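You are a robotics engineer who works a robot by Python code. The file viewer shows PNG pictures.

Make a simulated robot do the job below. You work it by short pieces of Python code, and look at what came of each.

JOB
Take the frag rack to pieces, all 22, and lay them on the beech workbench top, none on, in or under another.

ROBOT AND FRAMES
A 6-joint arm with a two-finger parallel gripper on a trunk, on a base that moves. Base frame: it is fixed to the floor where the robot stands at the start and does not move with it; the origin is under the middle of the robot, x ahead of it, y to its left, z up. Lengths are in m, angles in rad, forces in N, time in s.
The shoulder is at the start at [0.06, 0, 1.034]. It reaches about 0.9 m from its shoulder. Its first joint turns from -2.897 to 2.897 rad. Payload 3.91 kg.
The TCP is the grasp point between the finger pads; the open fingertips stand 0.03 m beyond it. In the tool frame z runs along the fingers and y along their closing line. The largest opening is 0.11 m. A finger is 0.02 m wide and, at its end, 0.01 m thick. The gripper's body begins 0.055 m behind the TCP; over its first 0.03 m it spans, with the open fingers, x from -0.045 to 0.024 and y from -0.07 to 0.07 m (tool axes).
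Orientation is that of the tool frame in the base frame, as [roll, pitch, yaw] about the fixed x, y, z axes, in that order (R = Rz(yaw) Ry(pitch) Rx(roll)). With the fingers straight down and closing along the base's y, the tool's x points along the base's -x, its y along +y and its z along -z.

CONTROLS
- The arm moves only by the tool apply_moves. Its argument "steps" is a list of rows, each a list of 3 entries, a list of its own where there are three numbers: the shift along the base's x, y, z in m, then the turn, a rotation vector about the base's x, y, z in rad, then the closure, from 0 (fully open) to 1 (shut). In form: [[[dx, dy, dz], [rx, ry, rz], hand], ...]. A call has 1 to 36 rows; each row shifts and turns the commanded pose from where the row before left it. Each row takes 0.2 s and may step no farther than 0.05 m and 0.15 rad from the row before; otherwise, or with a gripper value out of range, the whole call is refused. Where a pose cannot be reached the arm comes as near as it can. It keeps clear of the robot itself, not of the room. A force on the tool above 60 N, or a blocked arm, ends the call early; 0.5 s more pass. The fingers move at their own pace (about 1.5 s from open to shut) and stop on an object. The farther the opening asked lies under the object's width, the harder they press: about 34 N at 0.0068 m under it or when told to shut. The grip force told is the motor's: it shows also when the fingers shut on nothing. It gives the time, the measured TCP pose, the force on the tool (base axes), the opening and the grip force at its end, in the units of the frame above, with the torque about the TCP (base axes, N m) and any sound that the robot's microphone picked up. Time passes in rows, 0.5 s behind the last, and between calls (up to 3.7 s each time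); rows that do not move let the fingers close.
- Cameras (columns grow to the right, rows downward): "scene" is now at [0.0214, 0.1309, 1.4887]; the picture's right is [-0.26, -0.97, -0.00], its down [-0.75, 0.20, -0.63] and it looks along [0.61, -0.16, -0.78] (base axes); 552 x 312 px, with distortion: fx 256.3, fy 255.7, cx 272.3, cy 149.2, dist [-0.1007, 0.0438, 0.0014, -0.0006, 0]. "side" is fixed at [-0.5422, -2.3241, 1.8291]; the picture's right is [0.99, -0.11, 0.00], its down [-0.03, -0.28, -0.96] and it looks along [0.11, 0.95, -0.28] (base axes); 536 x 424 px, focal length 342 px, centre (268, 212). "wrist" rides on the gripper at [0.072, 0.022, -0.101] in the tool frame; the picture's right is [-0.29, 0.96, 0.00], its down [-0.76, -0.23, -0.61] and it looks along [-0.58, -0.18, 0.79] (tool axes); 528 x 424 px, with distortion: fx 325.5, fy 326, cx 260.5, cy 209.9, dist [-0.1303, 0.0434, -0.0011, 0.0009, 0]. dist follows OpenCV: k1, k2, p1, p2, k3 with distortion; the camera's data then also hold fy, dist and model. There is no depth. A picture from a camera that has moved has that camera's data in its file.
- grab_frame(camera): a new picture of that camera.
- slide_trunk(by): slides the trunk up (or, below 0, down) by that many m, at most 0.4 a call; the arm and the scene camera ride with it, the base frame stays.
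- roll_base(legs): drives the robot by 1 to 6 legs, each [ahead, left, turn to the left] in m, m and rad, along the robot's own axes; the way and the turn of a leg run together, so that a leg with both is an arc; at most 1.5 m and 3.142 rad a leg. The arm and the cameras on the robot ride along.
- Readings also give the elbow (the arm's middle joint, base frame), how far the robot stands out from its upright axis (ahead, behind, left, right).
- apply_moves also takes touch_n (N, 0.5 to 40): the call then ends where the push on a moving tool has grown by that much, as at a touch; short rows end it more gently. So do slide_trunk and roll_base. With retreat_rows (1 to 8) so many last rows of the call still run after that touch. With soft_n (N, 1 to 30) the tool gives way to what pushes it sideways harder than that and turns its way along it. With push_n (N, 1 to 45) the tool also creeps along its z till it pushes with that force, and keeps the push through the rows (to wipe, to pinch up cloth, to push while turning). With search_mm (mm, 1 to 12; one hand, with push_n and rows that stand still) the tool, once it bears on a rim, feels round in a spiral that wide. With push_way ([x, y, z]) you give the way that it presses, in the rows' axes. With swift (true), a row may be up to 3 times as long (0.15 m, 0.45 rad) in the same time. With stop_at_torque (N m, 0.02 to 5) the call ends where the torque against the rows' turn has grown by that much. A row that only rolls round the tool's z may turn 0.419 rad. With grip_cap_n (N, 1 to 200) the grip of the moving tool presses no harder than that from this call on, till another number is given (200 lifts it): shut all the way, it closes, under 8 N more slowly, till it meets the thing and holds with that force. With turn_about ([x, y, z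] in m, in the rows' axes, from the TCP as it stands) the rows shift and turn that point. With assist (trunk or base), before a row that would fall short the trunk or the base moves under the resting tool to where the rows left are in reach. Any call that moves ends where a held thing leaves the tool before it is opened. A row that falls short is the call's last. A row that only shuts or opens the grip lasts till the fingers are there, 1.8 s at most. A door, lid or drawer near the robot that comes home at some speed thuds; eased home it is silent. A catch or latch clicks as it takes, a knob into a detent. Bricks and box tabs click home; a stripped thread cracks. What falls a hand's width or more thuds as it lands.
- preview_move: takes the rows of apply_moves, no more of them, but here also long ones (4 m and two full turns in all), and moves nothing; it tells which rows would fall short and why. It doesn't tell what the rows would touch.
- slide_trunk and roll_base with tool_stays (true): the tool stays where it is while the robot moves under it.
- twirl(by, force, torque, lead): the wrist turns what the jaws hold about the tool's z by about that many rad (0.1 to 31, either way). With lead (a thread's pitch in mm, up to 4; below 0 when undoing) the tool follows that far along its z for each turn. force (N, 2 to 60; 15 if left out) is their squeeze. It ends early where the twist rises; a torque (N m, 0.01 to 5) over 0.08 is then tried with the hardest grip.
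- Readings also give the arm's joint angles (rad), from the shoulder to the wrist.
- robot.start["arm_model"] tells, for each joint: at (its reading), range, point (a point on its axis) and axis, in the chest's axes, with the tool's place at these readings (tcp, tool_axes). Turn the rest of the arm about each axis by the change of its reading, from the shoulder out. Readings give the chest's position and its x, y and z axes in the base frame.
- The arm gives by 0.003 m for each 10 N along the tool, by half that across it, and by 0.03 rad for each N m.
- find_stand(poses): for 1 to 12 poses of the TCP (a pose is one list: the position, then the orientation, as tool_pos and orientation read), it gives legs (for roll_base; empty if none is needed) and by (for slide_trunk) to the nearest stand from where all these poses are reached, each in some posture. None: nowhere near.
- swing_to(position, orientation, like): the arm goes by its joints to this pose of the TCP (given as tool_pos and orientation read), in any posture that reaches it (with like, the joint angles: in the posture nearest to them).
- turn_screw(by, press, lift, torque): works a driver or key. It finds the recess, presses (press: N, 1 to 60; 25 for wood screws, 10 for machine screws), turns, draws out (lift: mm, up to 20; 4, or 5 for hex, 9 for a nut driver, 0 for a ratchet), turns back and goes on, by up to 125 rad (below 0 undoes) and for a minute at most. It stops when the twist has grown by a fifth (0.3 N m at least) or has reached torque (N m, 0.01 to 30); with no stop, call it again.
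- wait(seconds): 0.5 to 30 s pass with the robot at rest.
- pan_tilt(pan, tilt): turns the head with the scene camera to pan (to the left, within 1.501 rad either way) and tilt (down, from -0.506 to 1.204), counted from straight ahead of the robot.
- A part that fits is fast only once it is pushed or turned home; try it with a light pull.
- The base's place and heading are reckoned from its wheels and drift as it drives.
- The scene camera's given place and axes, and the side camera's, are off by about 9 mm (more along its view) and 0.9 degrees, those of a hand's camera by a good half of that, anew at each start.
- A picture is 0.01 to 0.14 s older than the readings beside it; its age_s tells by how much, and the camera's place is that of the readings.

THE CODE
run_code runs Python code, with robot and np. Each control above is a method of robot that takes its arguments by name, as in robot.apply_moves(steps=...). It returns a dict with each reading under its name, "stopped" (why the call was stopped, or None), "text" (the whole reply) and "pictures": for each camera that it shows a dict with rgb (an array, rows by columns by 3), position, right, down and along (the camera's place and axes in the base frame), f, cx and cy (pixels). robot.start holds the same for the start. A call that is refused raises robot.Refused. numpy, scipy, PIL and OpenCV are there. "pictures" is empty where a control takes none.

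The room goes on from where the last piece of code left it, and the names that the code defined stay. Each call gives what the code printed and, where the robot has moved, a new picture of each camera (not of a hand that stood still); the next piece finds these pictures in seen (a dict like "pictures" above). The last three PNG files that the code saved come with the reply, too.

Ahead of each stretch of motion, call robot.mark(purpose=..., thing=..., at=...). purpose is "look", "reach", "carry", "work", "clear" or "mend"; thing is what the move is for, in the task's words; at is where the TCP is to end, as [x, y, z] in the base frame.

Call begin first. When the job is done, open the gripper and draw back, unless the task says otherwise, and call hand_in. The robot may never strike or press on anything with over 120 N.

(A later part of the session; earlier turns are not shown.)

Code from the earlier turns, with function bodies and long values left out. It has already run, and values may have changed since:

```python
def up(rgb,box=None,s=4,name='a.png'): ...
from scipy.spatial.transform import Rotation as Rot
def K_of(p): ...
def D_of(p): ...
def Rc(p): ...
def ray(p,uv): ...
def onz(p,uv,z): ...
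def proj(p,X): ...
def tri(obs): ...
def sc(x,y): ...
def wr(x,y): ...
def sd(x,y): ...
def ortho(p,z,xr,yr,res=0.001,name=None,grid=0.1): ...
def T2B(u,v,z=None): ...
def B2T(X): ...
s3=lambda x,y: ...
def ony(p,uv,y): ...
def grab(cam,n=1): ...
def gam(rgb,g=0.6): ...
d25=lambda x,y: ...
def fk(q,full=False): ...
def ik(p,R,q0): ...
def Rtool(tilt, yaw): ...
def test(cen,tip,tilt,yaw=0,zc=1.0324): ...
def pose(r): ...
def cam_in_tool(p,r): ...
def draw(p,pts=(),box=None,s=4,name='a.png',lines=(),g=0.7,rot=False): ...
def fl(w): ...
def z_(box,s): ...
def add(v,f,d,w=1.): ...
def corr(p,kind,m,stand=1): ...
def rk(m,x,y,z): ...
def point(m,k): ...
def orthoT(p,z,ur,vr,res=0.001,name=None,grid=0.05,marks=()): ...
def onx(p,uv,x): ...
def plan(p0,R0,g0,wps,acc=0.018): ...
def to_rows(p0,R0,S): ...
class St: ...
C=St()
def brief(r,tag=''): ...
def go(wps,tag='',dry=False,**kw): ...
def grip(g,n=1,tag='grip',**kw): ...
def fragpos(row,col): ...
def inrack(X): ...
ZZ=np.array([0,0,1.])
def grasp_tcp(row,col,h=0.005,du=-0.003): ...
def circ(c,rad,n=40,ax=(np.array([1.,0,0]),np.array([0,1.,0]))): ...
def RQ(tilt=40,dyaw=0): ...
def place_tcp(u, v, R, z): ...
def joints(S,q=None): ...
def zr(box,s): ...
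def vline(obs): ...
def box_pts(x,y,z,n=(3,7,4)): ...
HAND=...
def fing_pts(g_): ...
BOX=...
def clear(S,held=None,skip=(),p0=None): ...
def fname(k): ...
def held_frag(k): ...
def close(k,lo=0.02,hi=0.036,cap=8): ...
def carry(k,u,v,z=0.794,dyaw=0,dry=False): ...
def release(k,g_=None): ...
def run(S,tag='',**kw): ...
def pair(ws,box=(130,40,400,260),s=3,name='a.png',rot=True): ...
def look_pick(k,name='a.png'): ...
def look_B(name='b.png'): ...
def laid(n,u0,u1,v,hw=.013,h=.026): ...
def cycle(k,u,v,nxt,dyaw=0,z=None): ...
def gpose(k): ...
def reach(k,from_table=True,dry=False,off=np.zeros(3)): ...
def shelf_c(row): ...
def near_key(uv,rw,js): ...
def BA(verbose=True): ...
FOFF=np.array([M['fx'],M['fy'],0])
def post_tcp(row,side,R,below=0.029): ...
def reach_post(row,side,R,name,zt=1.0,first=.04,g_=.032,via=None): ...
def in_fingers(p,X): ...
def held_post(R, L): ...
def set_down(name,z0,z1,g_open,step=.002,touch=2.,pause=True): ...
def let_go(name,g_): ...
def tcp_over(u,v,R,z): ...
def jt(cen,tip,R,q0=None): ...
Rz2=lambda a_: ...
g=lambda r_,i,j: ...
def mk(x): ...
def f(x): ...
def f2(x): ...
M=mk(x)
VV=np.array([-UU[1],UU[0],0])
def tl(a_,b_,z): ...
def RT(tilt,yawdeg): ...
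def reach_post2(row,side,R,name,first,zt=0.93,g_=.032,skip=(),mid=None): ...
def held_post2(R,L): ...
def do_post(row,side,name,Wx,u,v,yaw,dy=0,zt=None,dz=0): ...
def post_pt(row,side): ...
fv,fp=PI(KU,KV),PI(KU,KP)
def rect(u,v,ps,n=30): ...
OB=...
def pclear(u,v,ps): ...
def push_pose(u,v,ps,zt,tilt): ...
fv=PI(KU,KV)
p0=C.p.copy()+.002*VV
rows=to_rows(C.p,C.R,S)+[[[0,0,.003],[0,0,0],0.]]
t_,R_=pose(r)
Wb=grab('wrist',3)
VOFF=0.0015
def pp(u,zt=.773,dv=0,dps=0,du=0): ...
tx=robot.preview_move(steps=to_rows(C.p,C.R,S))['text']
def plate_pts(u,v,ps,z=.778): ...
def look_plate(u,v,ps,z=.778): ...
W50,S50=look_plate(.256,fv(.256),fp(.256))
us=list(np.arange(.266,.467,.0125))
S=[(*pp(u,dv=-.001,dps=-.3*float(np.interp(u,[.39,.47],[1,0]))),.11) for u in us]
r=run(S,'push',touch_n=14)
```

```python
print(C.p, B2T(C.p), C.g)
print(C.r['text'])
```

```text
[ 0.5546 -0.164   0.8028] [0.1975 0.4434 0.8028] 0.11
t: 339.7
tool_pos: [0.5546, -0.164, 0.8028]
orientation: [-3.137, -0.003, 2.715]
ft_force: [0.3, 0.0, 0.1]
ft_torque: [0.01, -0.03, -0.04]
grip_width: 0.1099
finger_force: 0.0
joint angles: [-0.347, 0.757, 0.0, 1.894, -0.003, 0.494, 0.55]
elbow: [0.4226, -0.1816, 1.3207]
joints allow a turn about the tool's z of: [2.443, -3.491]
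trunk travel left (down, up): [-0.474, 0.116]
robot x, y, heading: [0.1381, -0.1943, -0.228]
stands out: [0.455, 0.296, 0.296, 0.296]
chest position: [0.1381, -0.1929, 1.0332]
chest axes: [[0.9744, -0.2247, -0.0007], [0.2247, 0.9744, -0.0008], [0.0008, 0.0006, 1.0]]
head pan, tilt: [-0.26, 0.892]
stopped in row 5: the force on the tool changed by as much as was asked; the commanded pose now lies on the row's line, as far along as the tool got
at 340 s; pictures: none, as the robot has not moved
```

```python
C.R=pp(0.31,dv=-.001,dps=-.3)[1]
print(Rot.from_matrix(pose(C.r)[1]@C.R.T).as_rotvec())
W52,S52=look_plate(0.305,0.424,-10.5)
from PIL import Image
Image.fromarray(S52['rgb']).resize((1104,624),Image.LANCZOS).save('c.png')
print(OB)
print(pclear(.305,.424,-10.5))
```

```text
[-0.0029  0.0046  0.0051]
{'holder': ((0.025, 0.19), (0, 0.275)), 'strip': ((0.236, 0.281), (0, 0.284)), 'leg': ((0.413, 0.61), (0.545, 0.57)), 'shelves': ((0.423, 0.548), (0, 0.244)), 'sample': ((0.044, 0.234), (0.634, 0.9)), 'wall': ((0.615, 1), (0, 1))}
{'holder': 37, 'strip': 12, 'leg': 8, 'shelves': 59, 'sample': 64, 'wall': 192}
at 340 s; pictures: a.png, b.png, c.png
```

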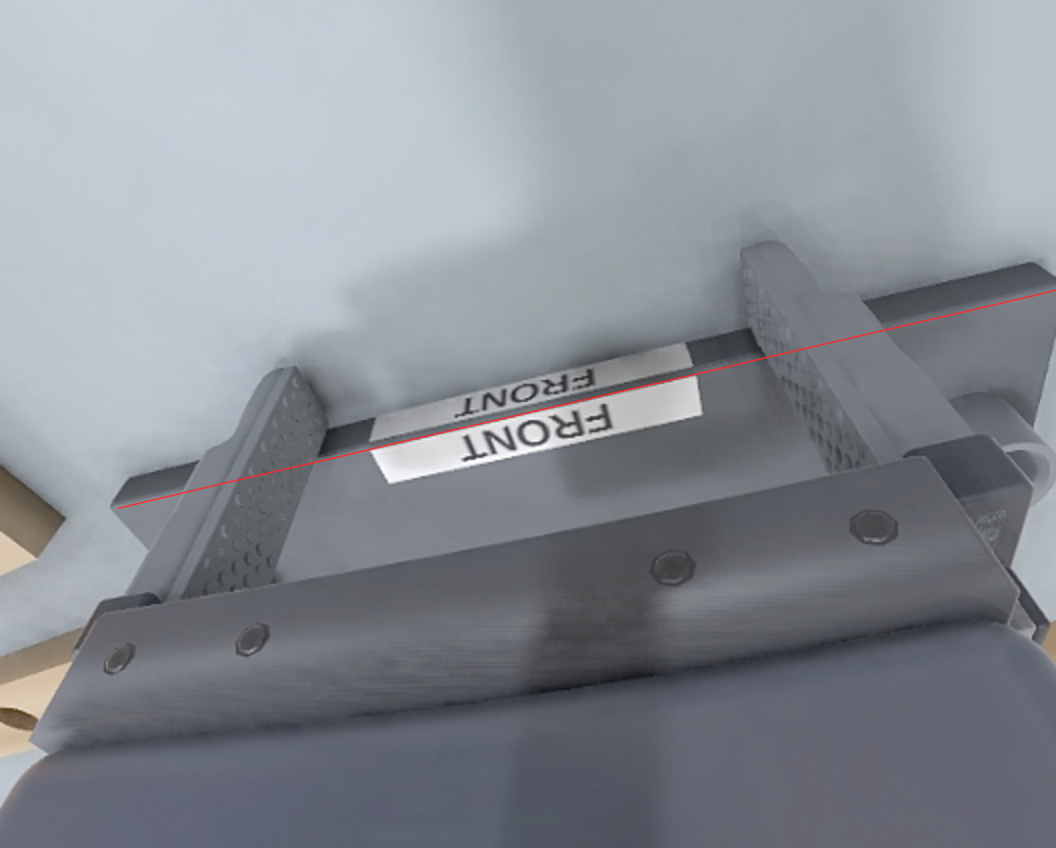

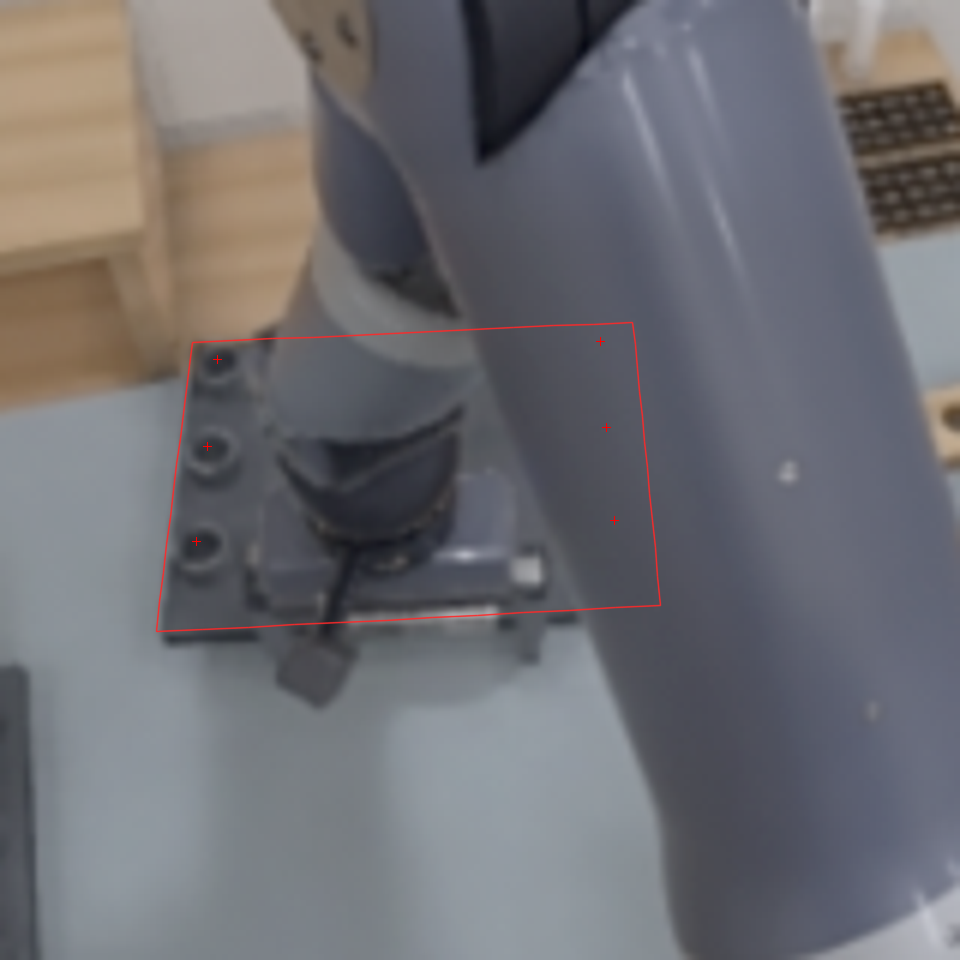

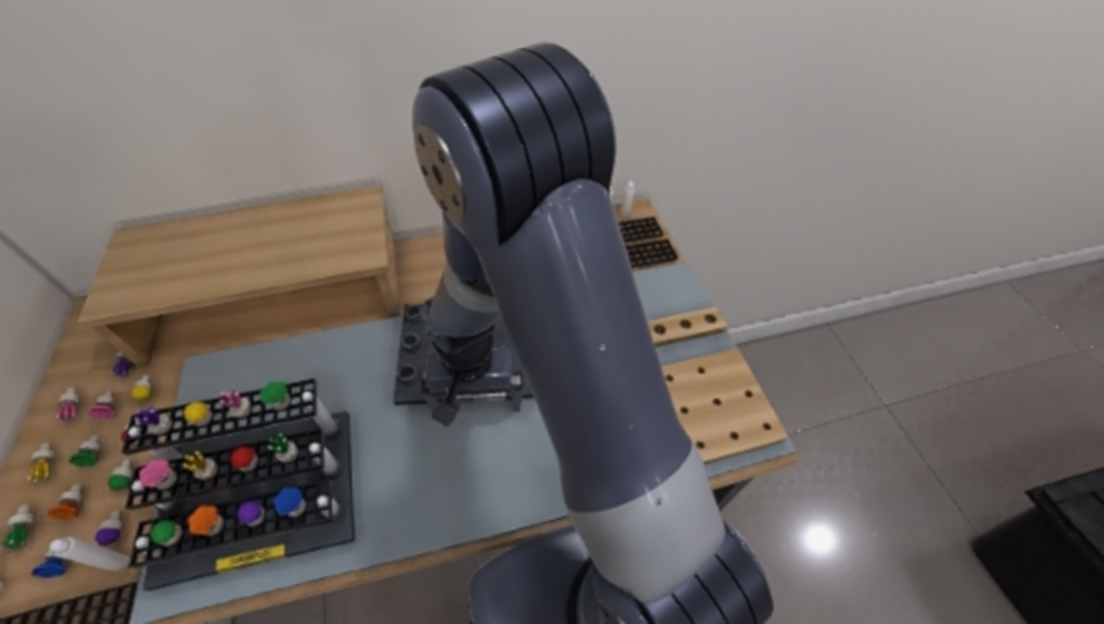

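```python
S53=grab('scene',16);D53=grab('side',8)
im=Image.fromarray(S53['rgb']).crop((185,130,245,180)).resize((1080,900),Image.BICUBIC);im.save('a.png')
Image.fromarray(D53['rgb']).resize((1072,848),Image.LANCZOS).save('b.png')
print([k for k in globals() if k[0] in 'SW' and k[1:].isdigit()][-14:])
im=Image.fromarray(S50['rgb']).crop((170,95,330,255)).resize((960,960),Image.BICUBIC);im.save('c.png')
```

```text
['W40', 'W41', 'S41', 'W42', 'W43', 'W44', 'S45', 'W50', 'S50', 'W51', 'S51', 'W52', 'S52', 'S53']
at 340 s; pictures: a.png, b.png, c.png
```

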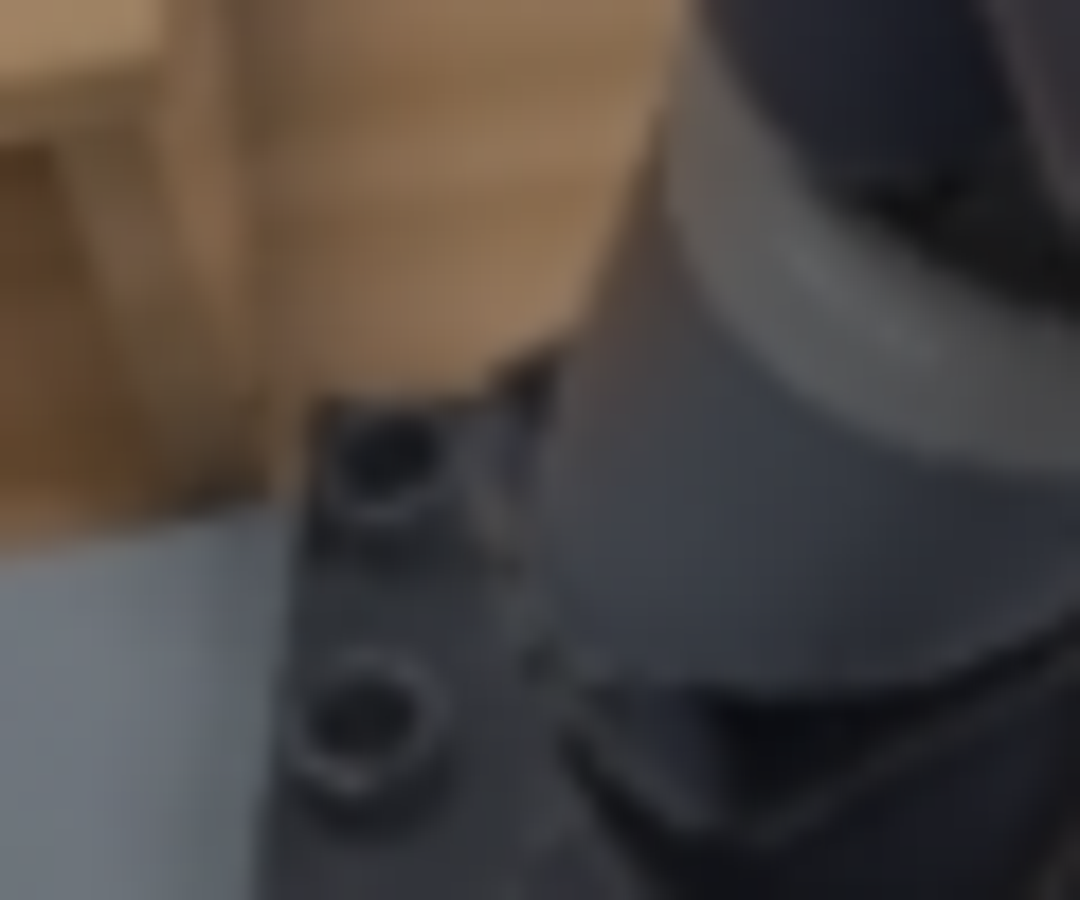

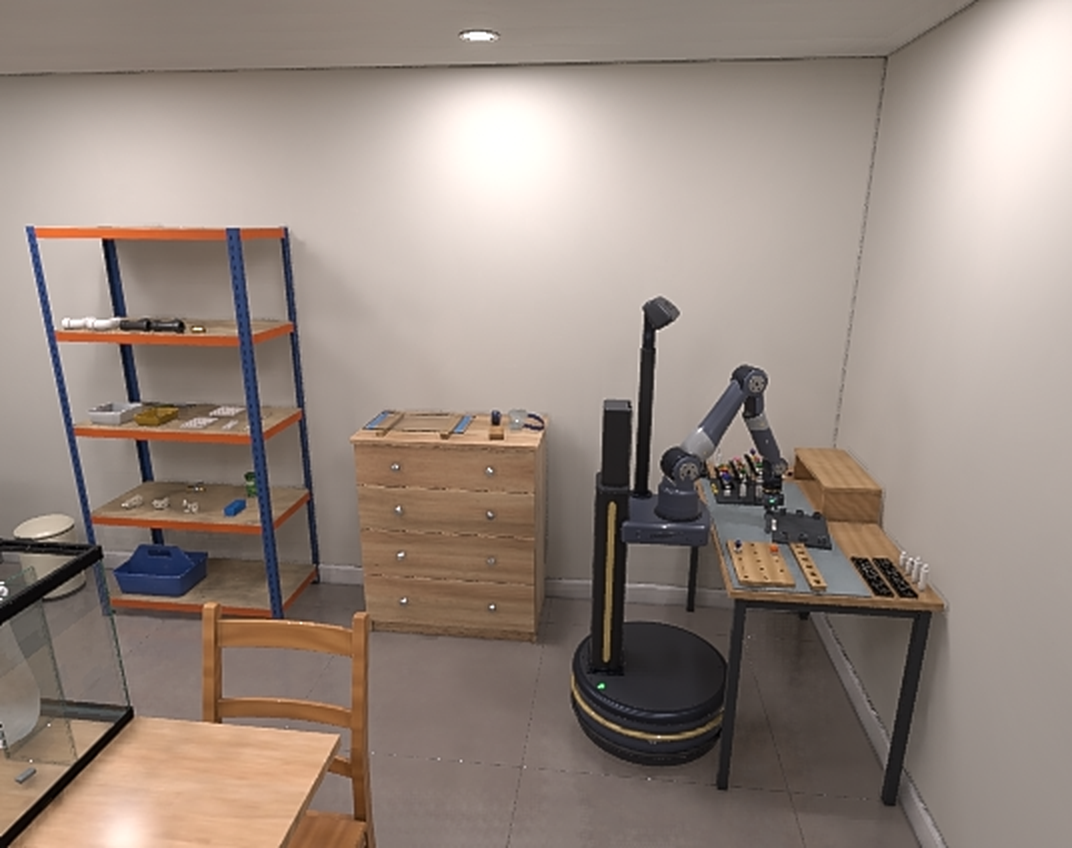

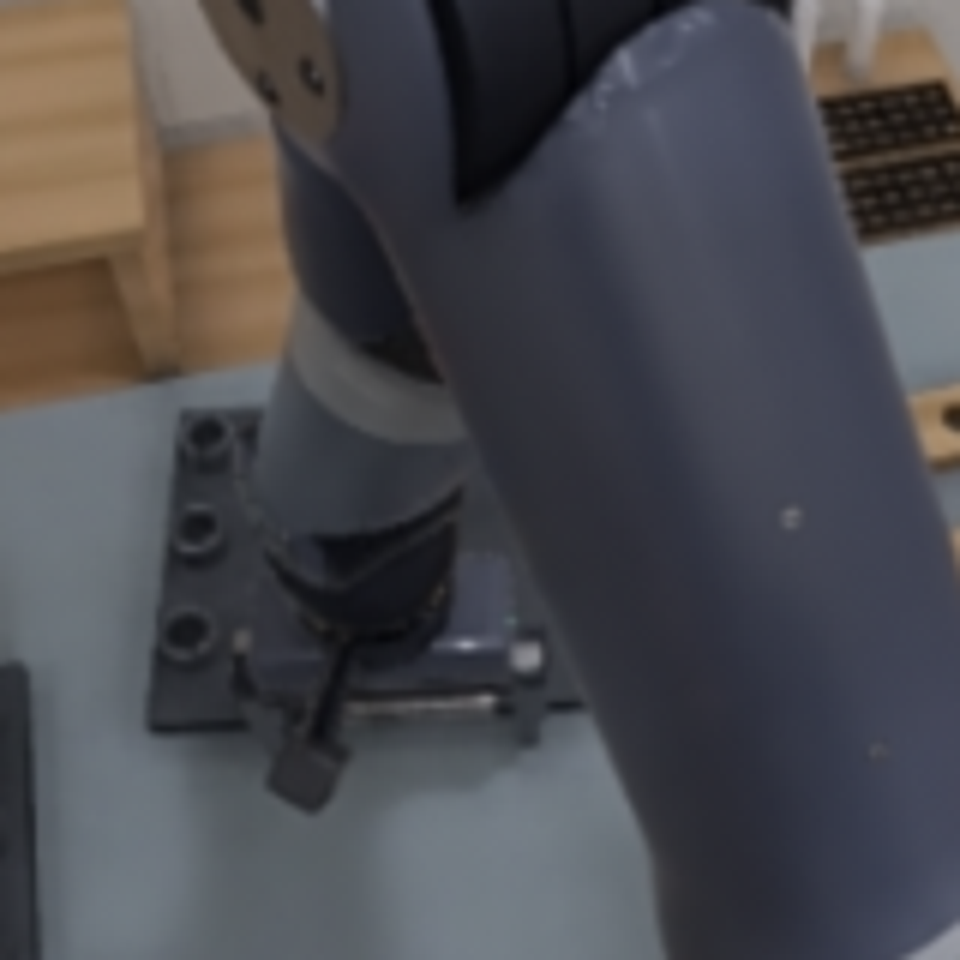

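```python
for u in np.arange(.305,.515,.015):
    print(round(u,3),round(float(fv(u)),4),round(float(fp(u)),1),pclear(u,float(fv(u))-.001,float(fp(u))-.3),B2T(pp(u+.004,dv=-.001,dps=-.3)[0]))
Image.fromarray(D53['rgb']).crop((355,225,475,305)).resize((1200,800),Image.BICUBIC).save('a.png')
print(BOX.keys())
```

```text
0.305 0.4233 -10.4 {'holder': 36, 'strip': 10, 'leg': 10, 'shelves': 58, 'sample': 66, 'wall': 192} [0.2075 0.4409 0.803 ]
0.32 0.42 -10.4 {'holder': 36, 'strip': 9, 'leg': 11, 'shelves': 44, 'sample': 71, 'wall': 177} [0.2225 0.4374 0.803 ]
0.335 0.4167 -10.3 {'holder': 41, 'strip': 9, 'leg': 11, 'shelves': 32, 'sample': 79, 'wall': 162} [0.2375 0.4341 0.803 ]
0.35 0.4136 -10.3 {'holder': 50, 'strip': 9, 'leg': 11, 'shelves': 23, 'sample': 89, 'wall': 147} [0.2524 0.431  0.803 ]
0.365 0.4108 -10.2 {'holder': 62, 'strip': 9, 'leg': 11, 'shelves': 20, 'sample': 100, 'wall': 132} [0.2674 0.4281 0.803 ]
0.38 0.4084 -10.1 {'holder': 76, 'strip': 9, 'leg': 11, 'shelves': 18, 'sample': 111, 'wall': 118} [0.2824 0.4256 0.803 ]
0.395 0.4064 -9.9 {'holder': 90, 'strip': 9, 'leg': 10, 'shelves': 16, 'sample': 123, 'wall': 103} [0.2973 0.423  0.803 ]
0.41 0.4046 -8.8 {'holder': 106, 'strip': 15, 'leg': 10, 'shelves': 16, 'sample': 134, 'wall': 90} [0.3119 0.4191 0.803 ]
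0.425 0.4031 -7.1 {'holder': 124, 'strip': 33, 'leg': 10, 'shelves': 16, 'sample': 145, 'wall': 79} [0.3264 0.4143 0.803 ]
0.44 0.4018 -5.2 {'holder': 143, 'strip': 52, 'leg': 11, 'shelves': 18, 'sample': 155, 'wall': 68} [0.3411 0.4096 0.803 ]
0.455 0.4007 -3.4 {'holder': 161, 'strip': 70, 'leg': 12, 'shelves': 19, 'sample': 166, 'wall': 56} [0.3558 0.4052 0.803 ]
0.47 0.3997 -1.2 {'holder': 181, 'strip': 90, 'leg': 14, 'shelves': 22, 'sample': 177, 'wall': 46} [0.3707 0.4005 0.803 ]
0.485 0.399 0.0 {'holder': 199, 'strip': 108, 'leg': 16, 'shelves': 23, 'sample': 188, 'wall': 34} [0.3857 0.3986 0.803 ]
0.5 0.3984 0.0 {'holder': 214, 'strip': 123, 'leg': 17, 'shelves': 23, 'sample': 201, 'wall': 19} [0.4007 0.398  0.803 ]
0.515 0.3979 0.0 {'holder': 229, 'strip': 138, 'leg': 17, 'shelves': 22, 'sample': 214, 'wall': 4} [0.4157 0.3976 0.803 ]
dict_keys(['sample_base', 'riser', 'wallL', 'wallB', 'sample_sh0', 'sample_co0', 'sample_sh1', 'sample_co1', 'sample_sh2', 'sample_co2', 'riserlegs', 'L20', 'L21', 'L22', 'L23', 'L11', 'L10', 'L12', 'L13', 'L00', 'L02', 'L01', 'L03', 'mat', 'Lsh2', 'Lp1', 'Lp2', 'holder', 'strip', 'plate', 'so0-1', 'so0+1', 'so1-1', 'so1+1', 'so2-1', 'so2+1', 'Lsh1', 'Lsh0', 'Lp3', 'Lp4', 'Lp5', 'Lp6'])
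at 340 s; pictures: a.png
```

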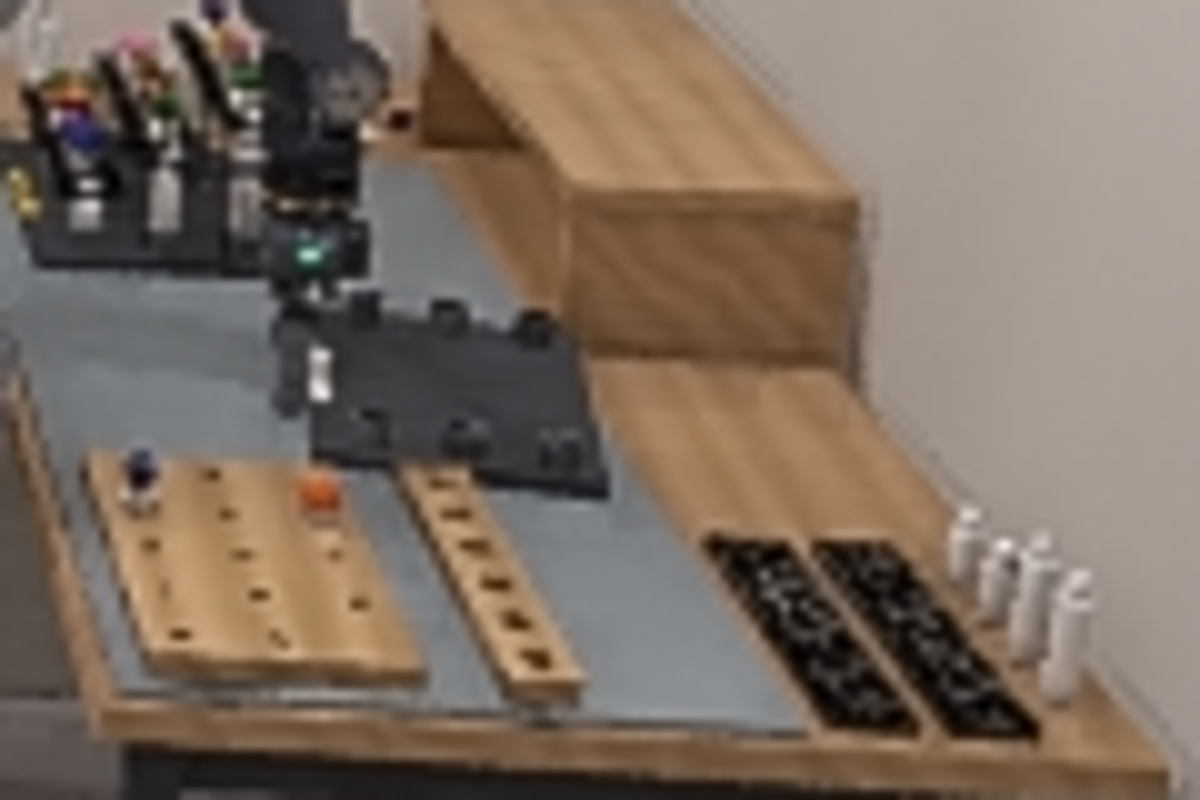

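```python
us=[.301,.303,.305,.307,.309,.311,.3135,.3165]
while us[-1]<.385: us.append(us[-1]+.004)
S=[(*pp(u,dv=-.001,dps=-.3),.11) for u in us]
print(len(S),us[-1],(S[0][0]-C.p)*1000)
clear(S,skip=('mat','plate','so0-1', 'so0+1', 'so1-1', 'so1+1', 'so2-1', 'so2+1'))
robot.mark(purpose='work',thing='base plate of the frag rack',at=[float(x) for x in S[-1][0]])
r=run(S,'push',touch_n=25)
if r['stopped']:
    ue=float(np.interp(B2T(C.p)[0],[B2T(s[0])[0] for s in S],us));C.R=pp(ue,dv=-.001,dps=-.3)[1]
else: ue=us[-1]
print(ue)
W54,S54=look_plate(ue-.002,float(fv(ue))-.001,float(fp(ue))-.3)
```

```text
26 0.38850000000000007 [ 1.7937 -1.1597  0.2   ]
rows 26 clear mm [('riser', 71), ('strip', 76), ('riserlegs', 87), ('holder', 94), ('sample_base', 123)]
push t 345.2 stop: None | T [0.2799 0.4264 0.8048] err [-6.4  3.2  1.8] F [-10.5, 6.6, 2.5] Tq [0.12, 0.18, -0.04] w 0.1099 ff 0.1 []
0.38850000000000007
at 345 s; pictures: scene, wrist, side, a.png, b.png
```

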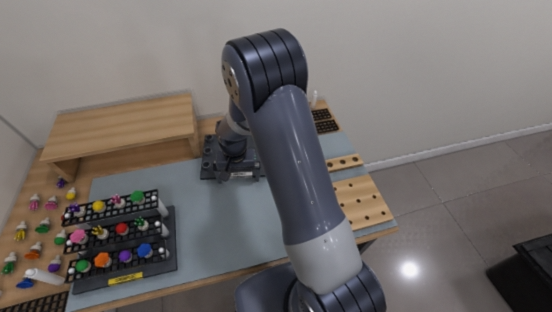

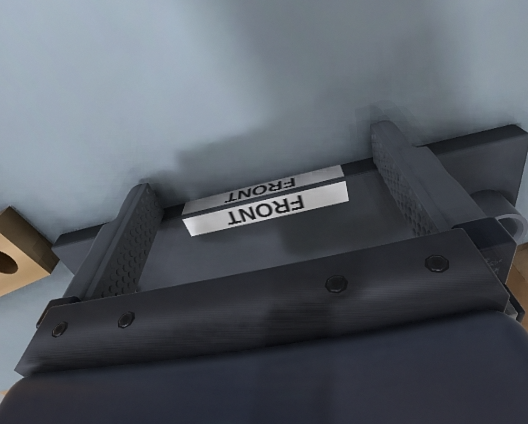

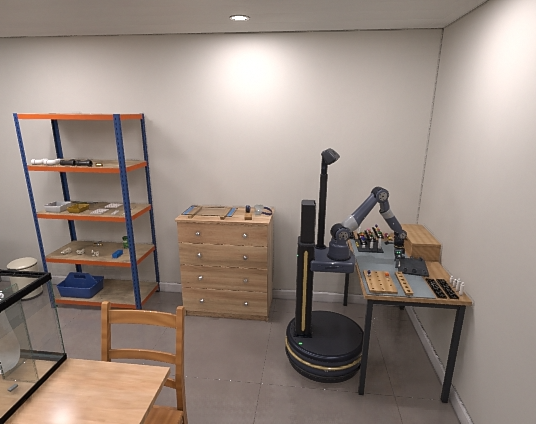

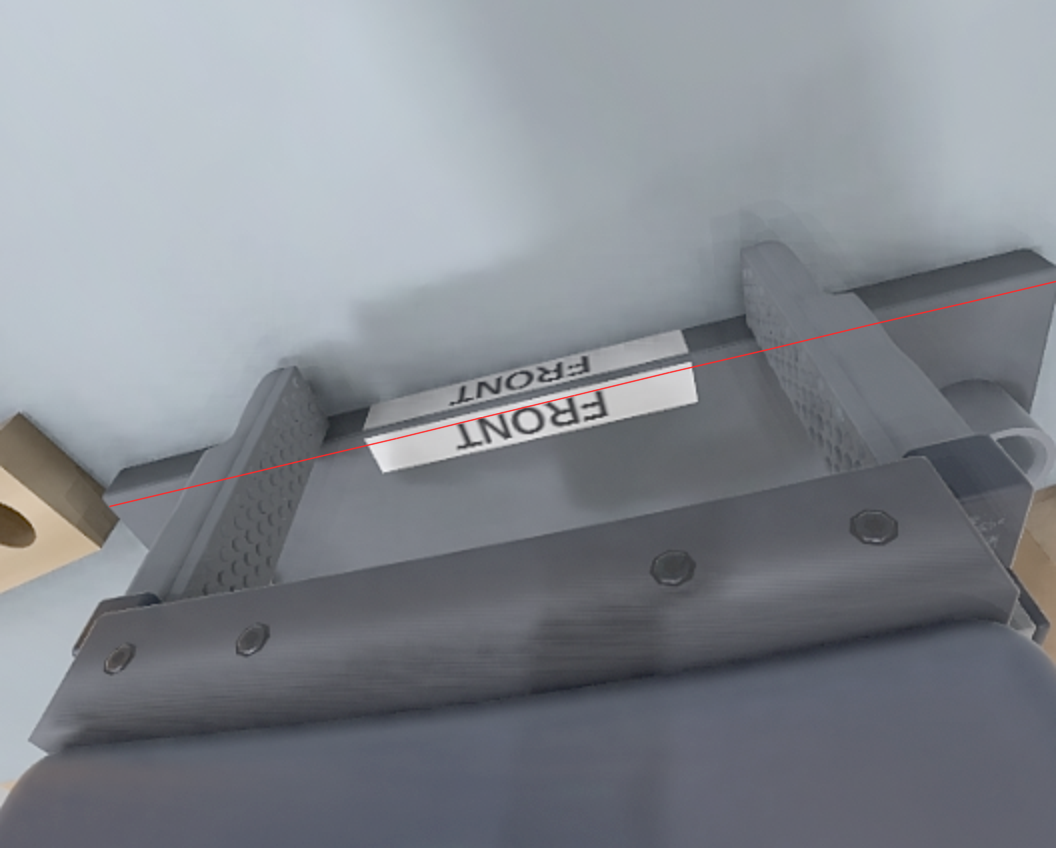

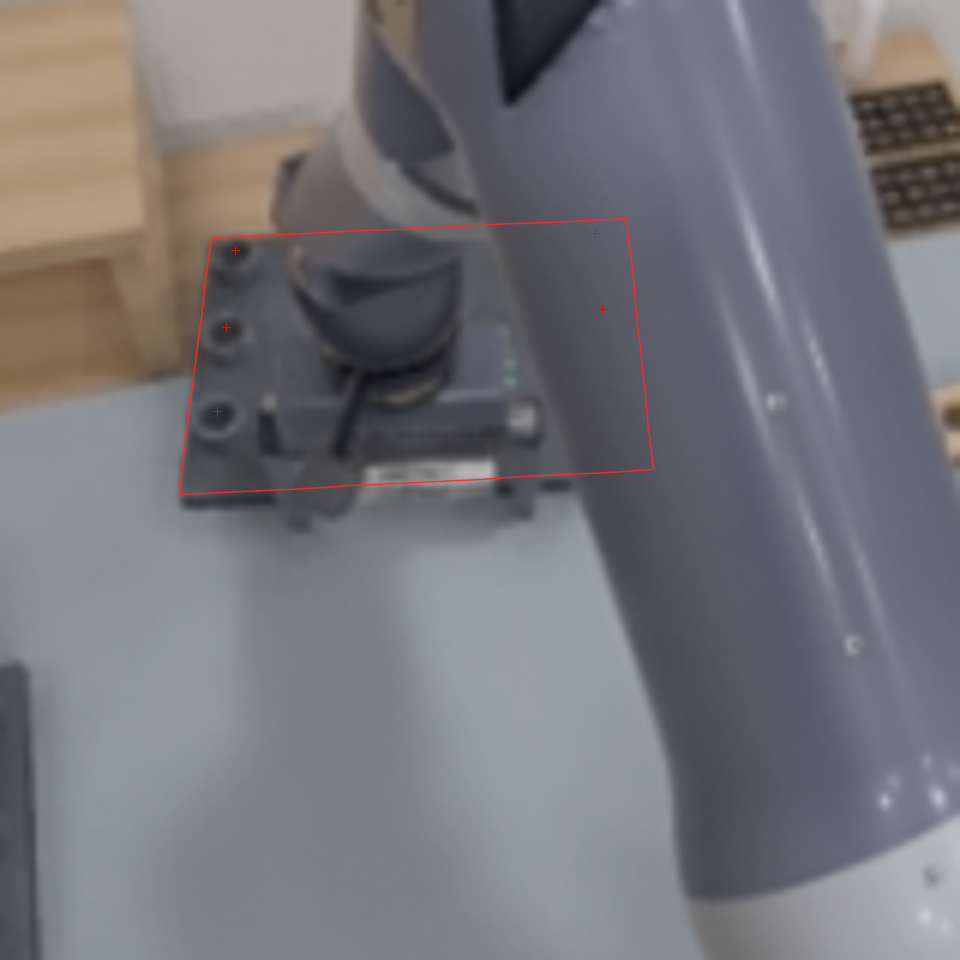

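```python
Wc=corr(W54,'w',M)
for nm,px,z in [('strip bottom front',(11,206),.766),('strip bottom back',(55,245),.766),('strip top back',(50.5,274.5),.784),('plate FR bottom',(60,234),.766),('plate FR top',(52,248),.778),('plate FL bottom',(514,125),.766),('label R',(182.5,219),.778),('label L',(345.5,181),.778)]:
    for dz in (0,.004):
        print(nm,z+dz,B2T(onz(Wc,px,z+dz)),end=' | ')
    print()
Image.fromarray(gam(W54['rgb'],.6) if True else W54['rgb']).crop((0,190,120,310)).resize((960,960),Image.BICUBIC).save('a.png')
```

```text
strip bottom front 0.766 [0.2362 0.2857 0.766 ] | strip bottom front 0.77 [0.2355 0.2907 0.77  ] | 
strip bottom back 0.766 [0.2709 0.286  0.766 ] | strip bottom back 0.77 [0.2691 0.291  0.77  ] | 
strip top back 0.784 [0.2791 0.2854 0.784 ] | strip top back 0.788 [0.2769 0.2912 0.788 ] | 
plate FR bottom 0.766 [0.2658 0.2968 0.766 ] | plate FR bottom 0.77 [0.2642 0.3015 0.77  ] | 
plate FR top 0.778 [0.2665 0.2973 0.778 ] | plate FR top 0.782 [0.2648 0.3024 0.782 ] | 
plate FL bottom 0.766 [0.3139 0.5495 0.766 ] | plate FL bottom 0.77 [0.311  0.5472 0.77  ] | 
label R 0.778 [0.2836 0.3811 0.778 ] | label R 0.782 [0.2813 0.3837 0.782 ] | 
label L 0.778 [0.2993 0.4638 0.778 ] | label L 0.782 [0.2966 0.4639 0.782 ] |
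at 345 s; pictures: a.png
```

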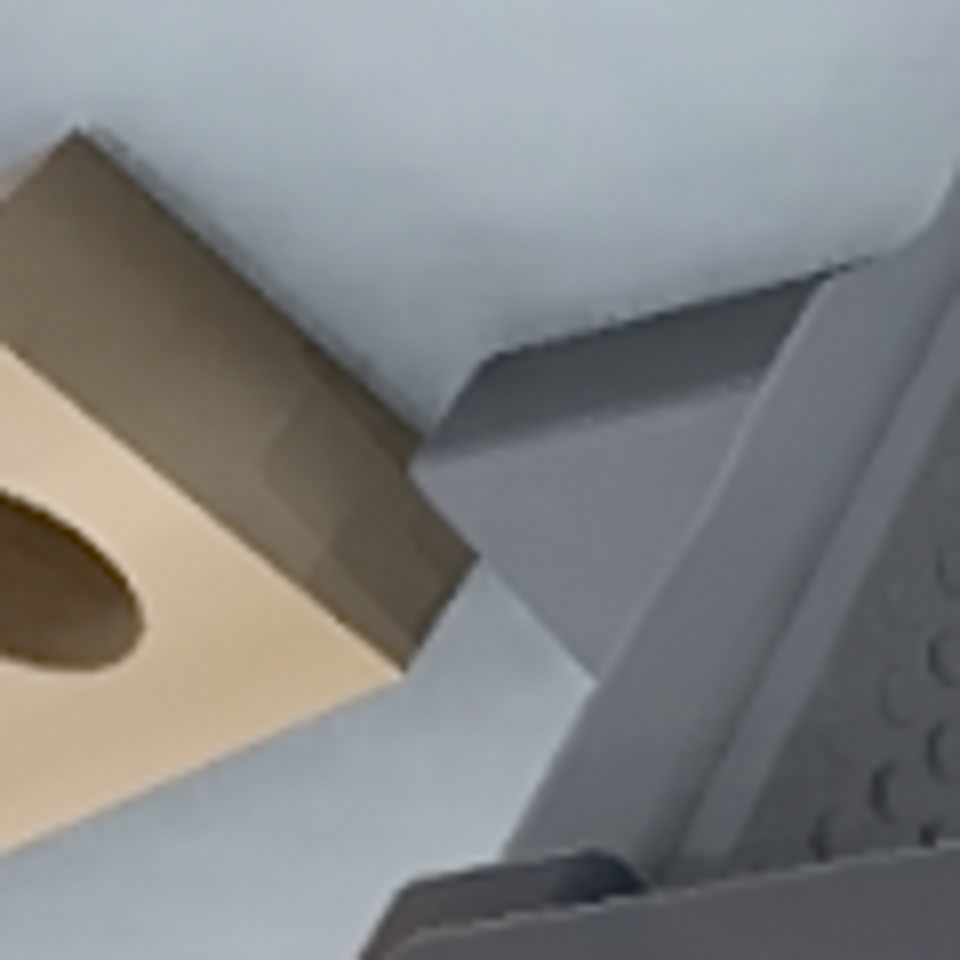

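```python
us=list(np.arange(.386,.4861,.004))
fade=lambda u:float(np.interp(u,[.40,.47],[1,0]))
PP=lambda u,zt=.773:pp(u,zt=zt,dv=-.001*fade(u),dps=-.3*fade(u),du=.0055)
S=[(*PP(u),.11) for u in us]
print(len(S),us[-1],(S[0][0]-C.p)*1000)
clear(S,skip=('mat','plate','so0-1', 'so0+1', 'so1-1', 'so1+1', 'so2-1', 'so2+1'))
print(robot.preview_move(steps=to_rows(C.p,C.R,S))['text'])
print(HAND.min(0),HAND.max(0))
print(BOX['riser'],BOX['riserlegs'])
```

```text
26 0.4860000000000001 [ 2.6822 -1.3016  0.    ]
rows 26 clear mm [('riser', 57), ('riserlegs', 66), ('strip', 70), ('Lsh1', 96), ('holder', 103)]
every row is in reach
[-0.05 -0.07 -0.25] [ 0.094  0.07  -0.055]
((0.395, 0.61), (0.535, 1.0), (0.88, 0.905)) ((0.412, 0.61), (0.54, 0.992), (0, 0.9))
at 345 s; pictures: scene, wrist, side
```

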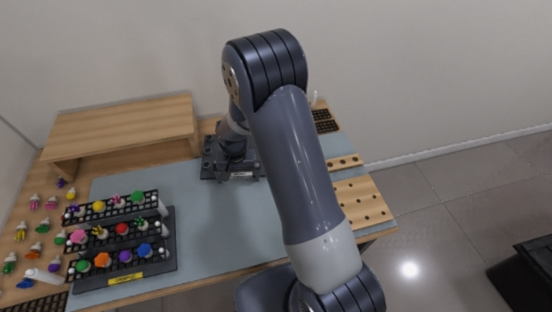

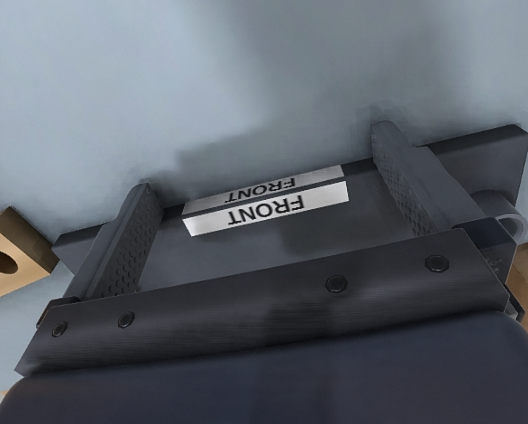

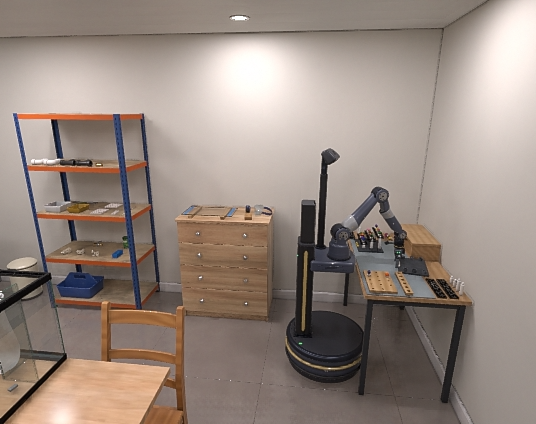

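```python
robot.mark(purpose='work',thing='base plate of the frag rack',at=[float(x) for x in S[-1][0]])
r=run(S,'push',touch_n=18)
if r['stopped']:
    ue=float(np.interp(B2T(C.p)[0],[B2T(s[0])[0] for s in S],us));C.R=PP(ue)[1];ue+=.005
else: ue=us[-1]
print(ue)
W55,S55=look_plate(ue,float(fv(ue)),float(fp(ue)))
```

```text
push t 350.8 stop: None | T [0.3825 0.4003 0.8033] err [-5.2  2.5  0.3] F [-8.2, 1.9, 0.6] Tq [0.05, 0.23, -0.09] w 0.1099 ff 0.1 []
0.4860000000000001
at 351 s; pictures: scene, wrist, side, a.png, b.png
```

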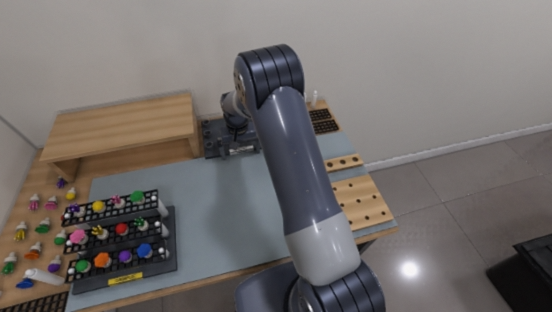

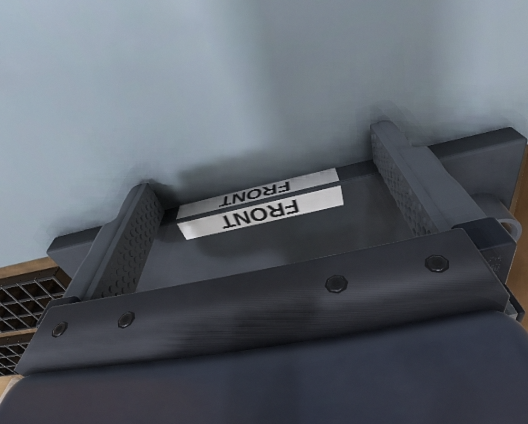

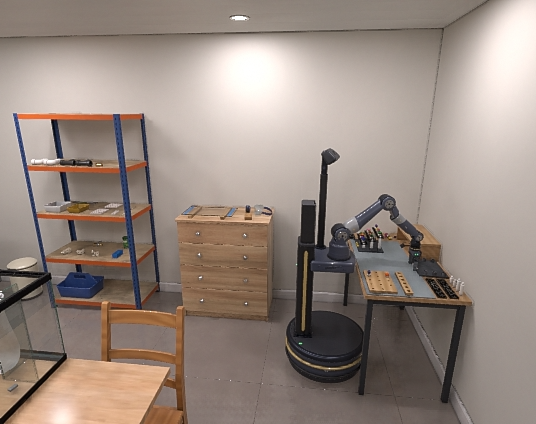

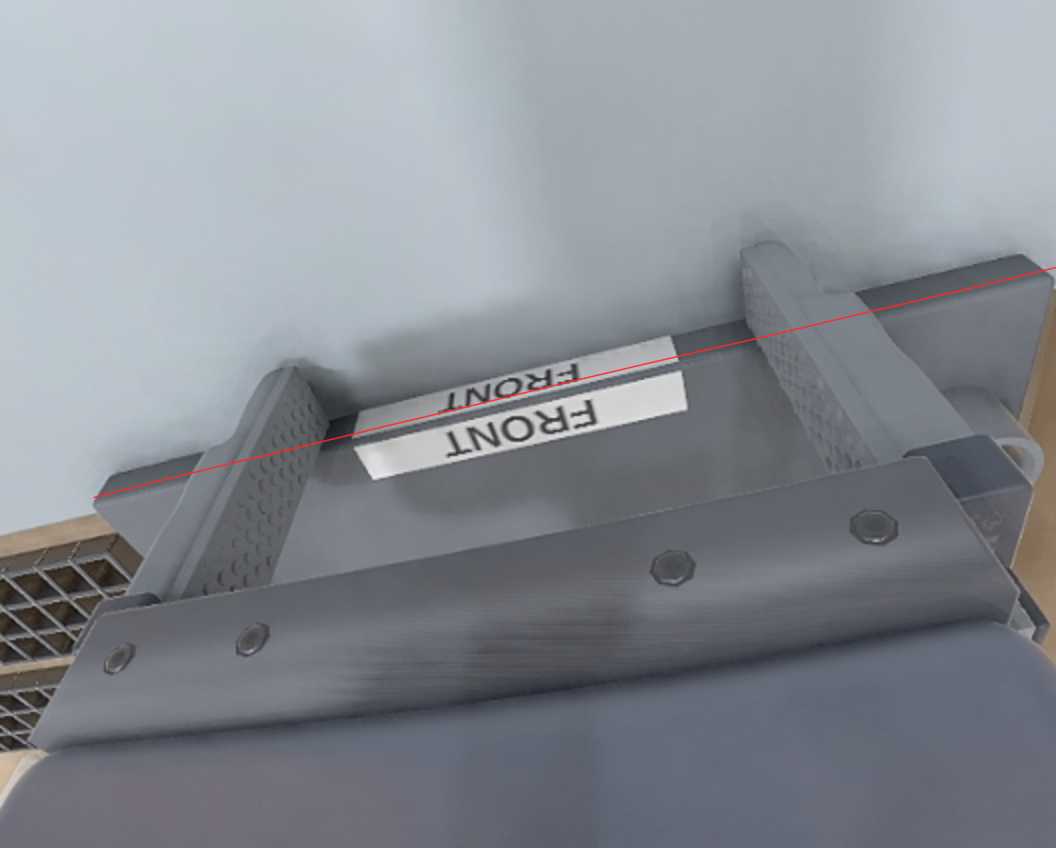

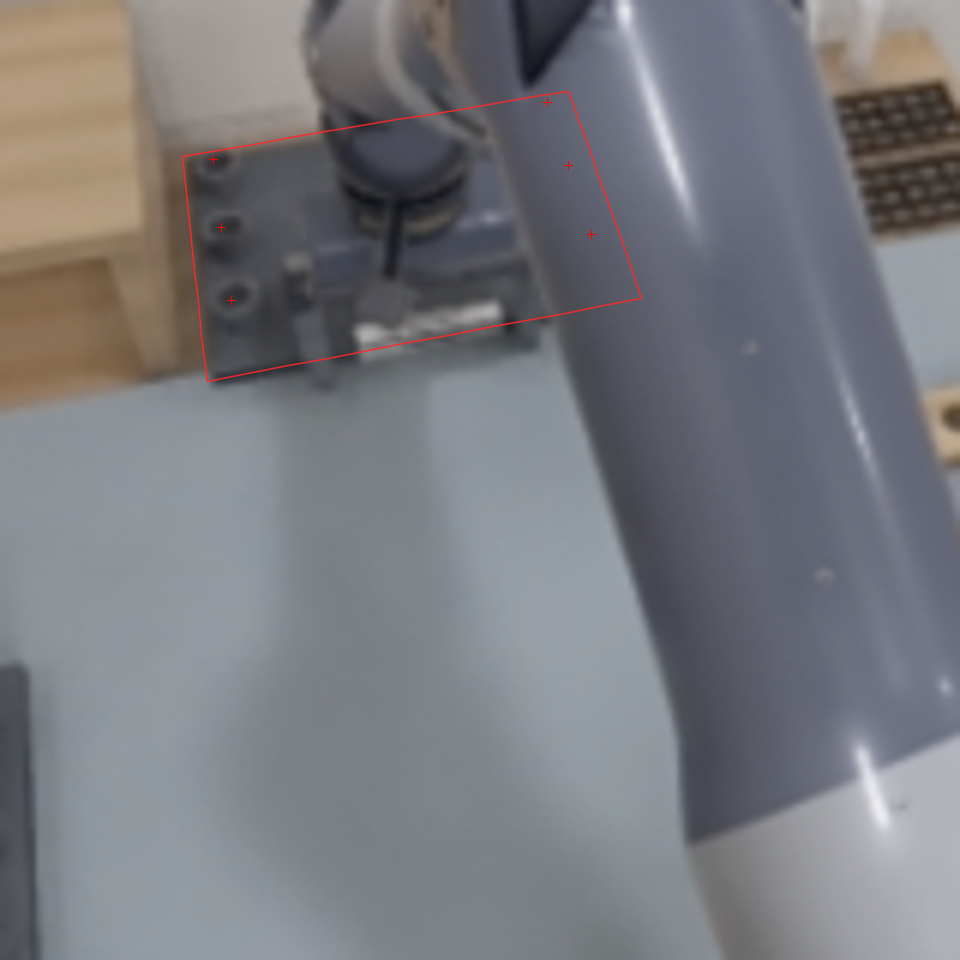

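```python
Wc=corr(W55,'w',M)
G=gam(W55['rgb'],.6)
Image.fromarray(G).crop((0,210,120,330)).resize((960,960),Image.BICUBIC).save('a.png')
Image.fromarray(G).crop((448,100,528,220)).resize((640,960),Image.BICUBIC).save('b.png')
for nm,px,z in [('mat edge R0',(0,268),.766),('mat edge R1',(48,256),.766),('mat edge L',(527,143),.766),('plate FR bottom',(56,237),.767),('plate FR top',(46.5,251),.779),('plate FL bottom',(510,127),.767),('plate FL top',(527,140),.779),('label R',(176.5,223),.779),('label L',(341,185),.779)]:
    print(nm,B2T(onz(Wc,px,z)))
```

```text
mat edge R0 [0.4062 0.2062 0.766 ]
mat edge R1 [0.4055 0.2507 0.766 ]
mat edge L [0.4046 0.5354 0.766 ]
plate FR bottom [0.3923 0.2687 0.767 ]
plate FR top [0.3926 0.2687 0.779 ]
plate FL bottom [0.3925 0.5243 0.767 ]
plate FL top [0.3939 0.525  0.779 ]
label R [0.3944 0.3536 0.779 ]
label L [0.3948 0.4382 0.779 ]
at 351 s; pictures: a.png, b.png
```

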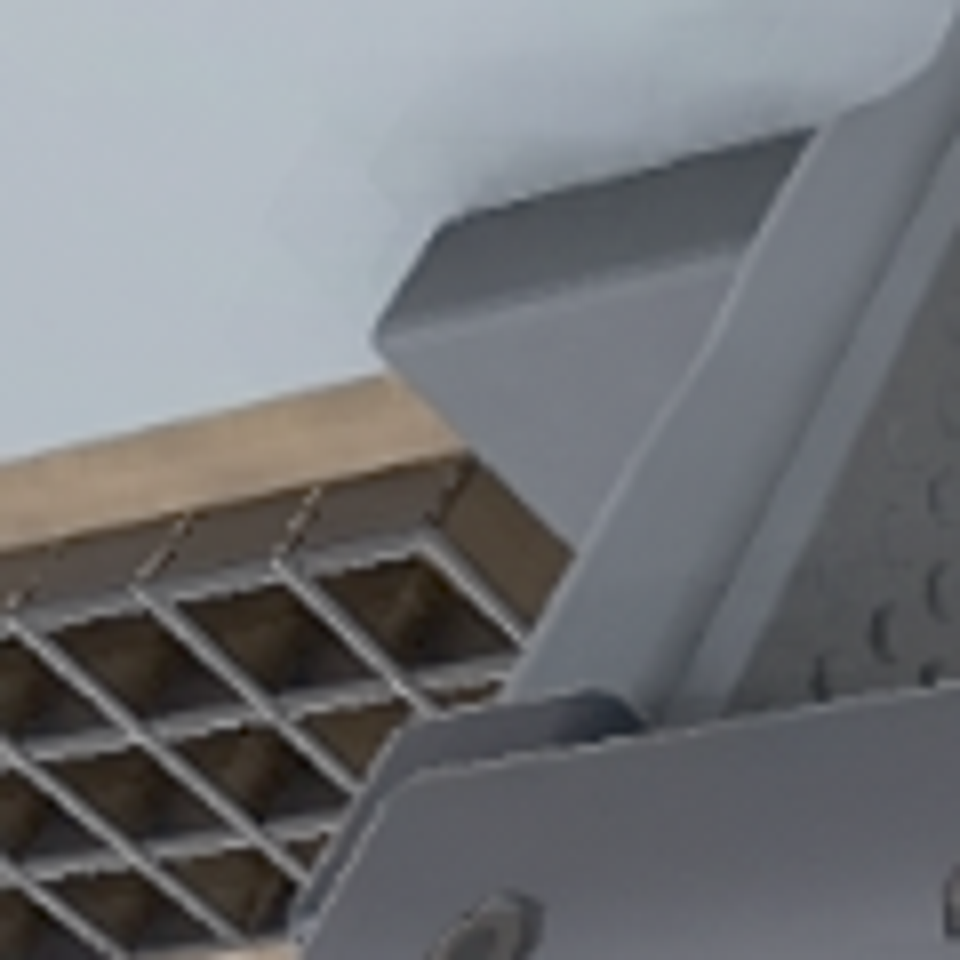

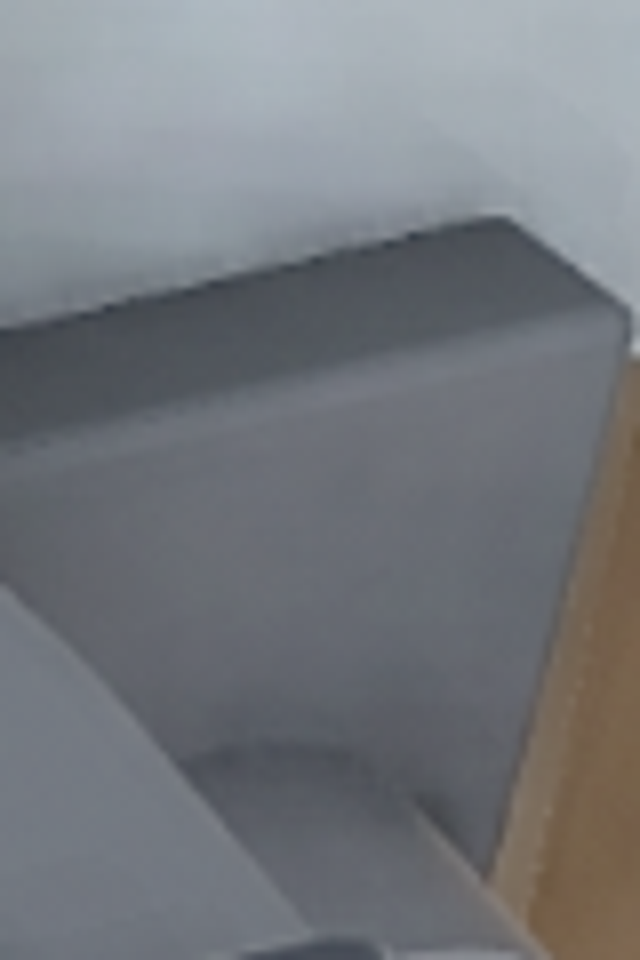

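```python
us=[.489,.492,.495,.497,.499,.501,.503,.5045,.5055]
S=[(*PP(u,zt=float(np.interp(u,[.486,.497],[.773,.772]))),.11) for u in us]
robot.mark(purpose='work',thing='base plate of the frag rack',at=[float(x) for x in S[-1][0]])
r=run(S,'push',touch_n=15)
W56,S56=look_plate(.506,.397,0,z=.770)
G=gam(W56['rgb'],.6)
Image.fromarray(np.hstack([np.array(Image.fromarray(G).crop((0,180,120,300)).resize((720,720),Image.BICUBIC)),np.array(Image.fromarray(G).crop((428,90,528,210)).resize((600,720),Image.BICUBIC))])).save('c.png')
```

```text
push t 352.8 stop: None | T [0.403  0.3986 0.8002] err [-4.4  1.3 -1.8] F [-8.0, 2.9, 0.3] Tq [0.15, 0.19, -0.07] w 0.1099 ff 0.0 []
at 353 s; pictures: scene, wrist, side, a.png, b.png, c.png
```

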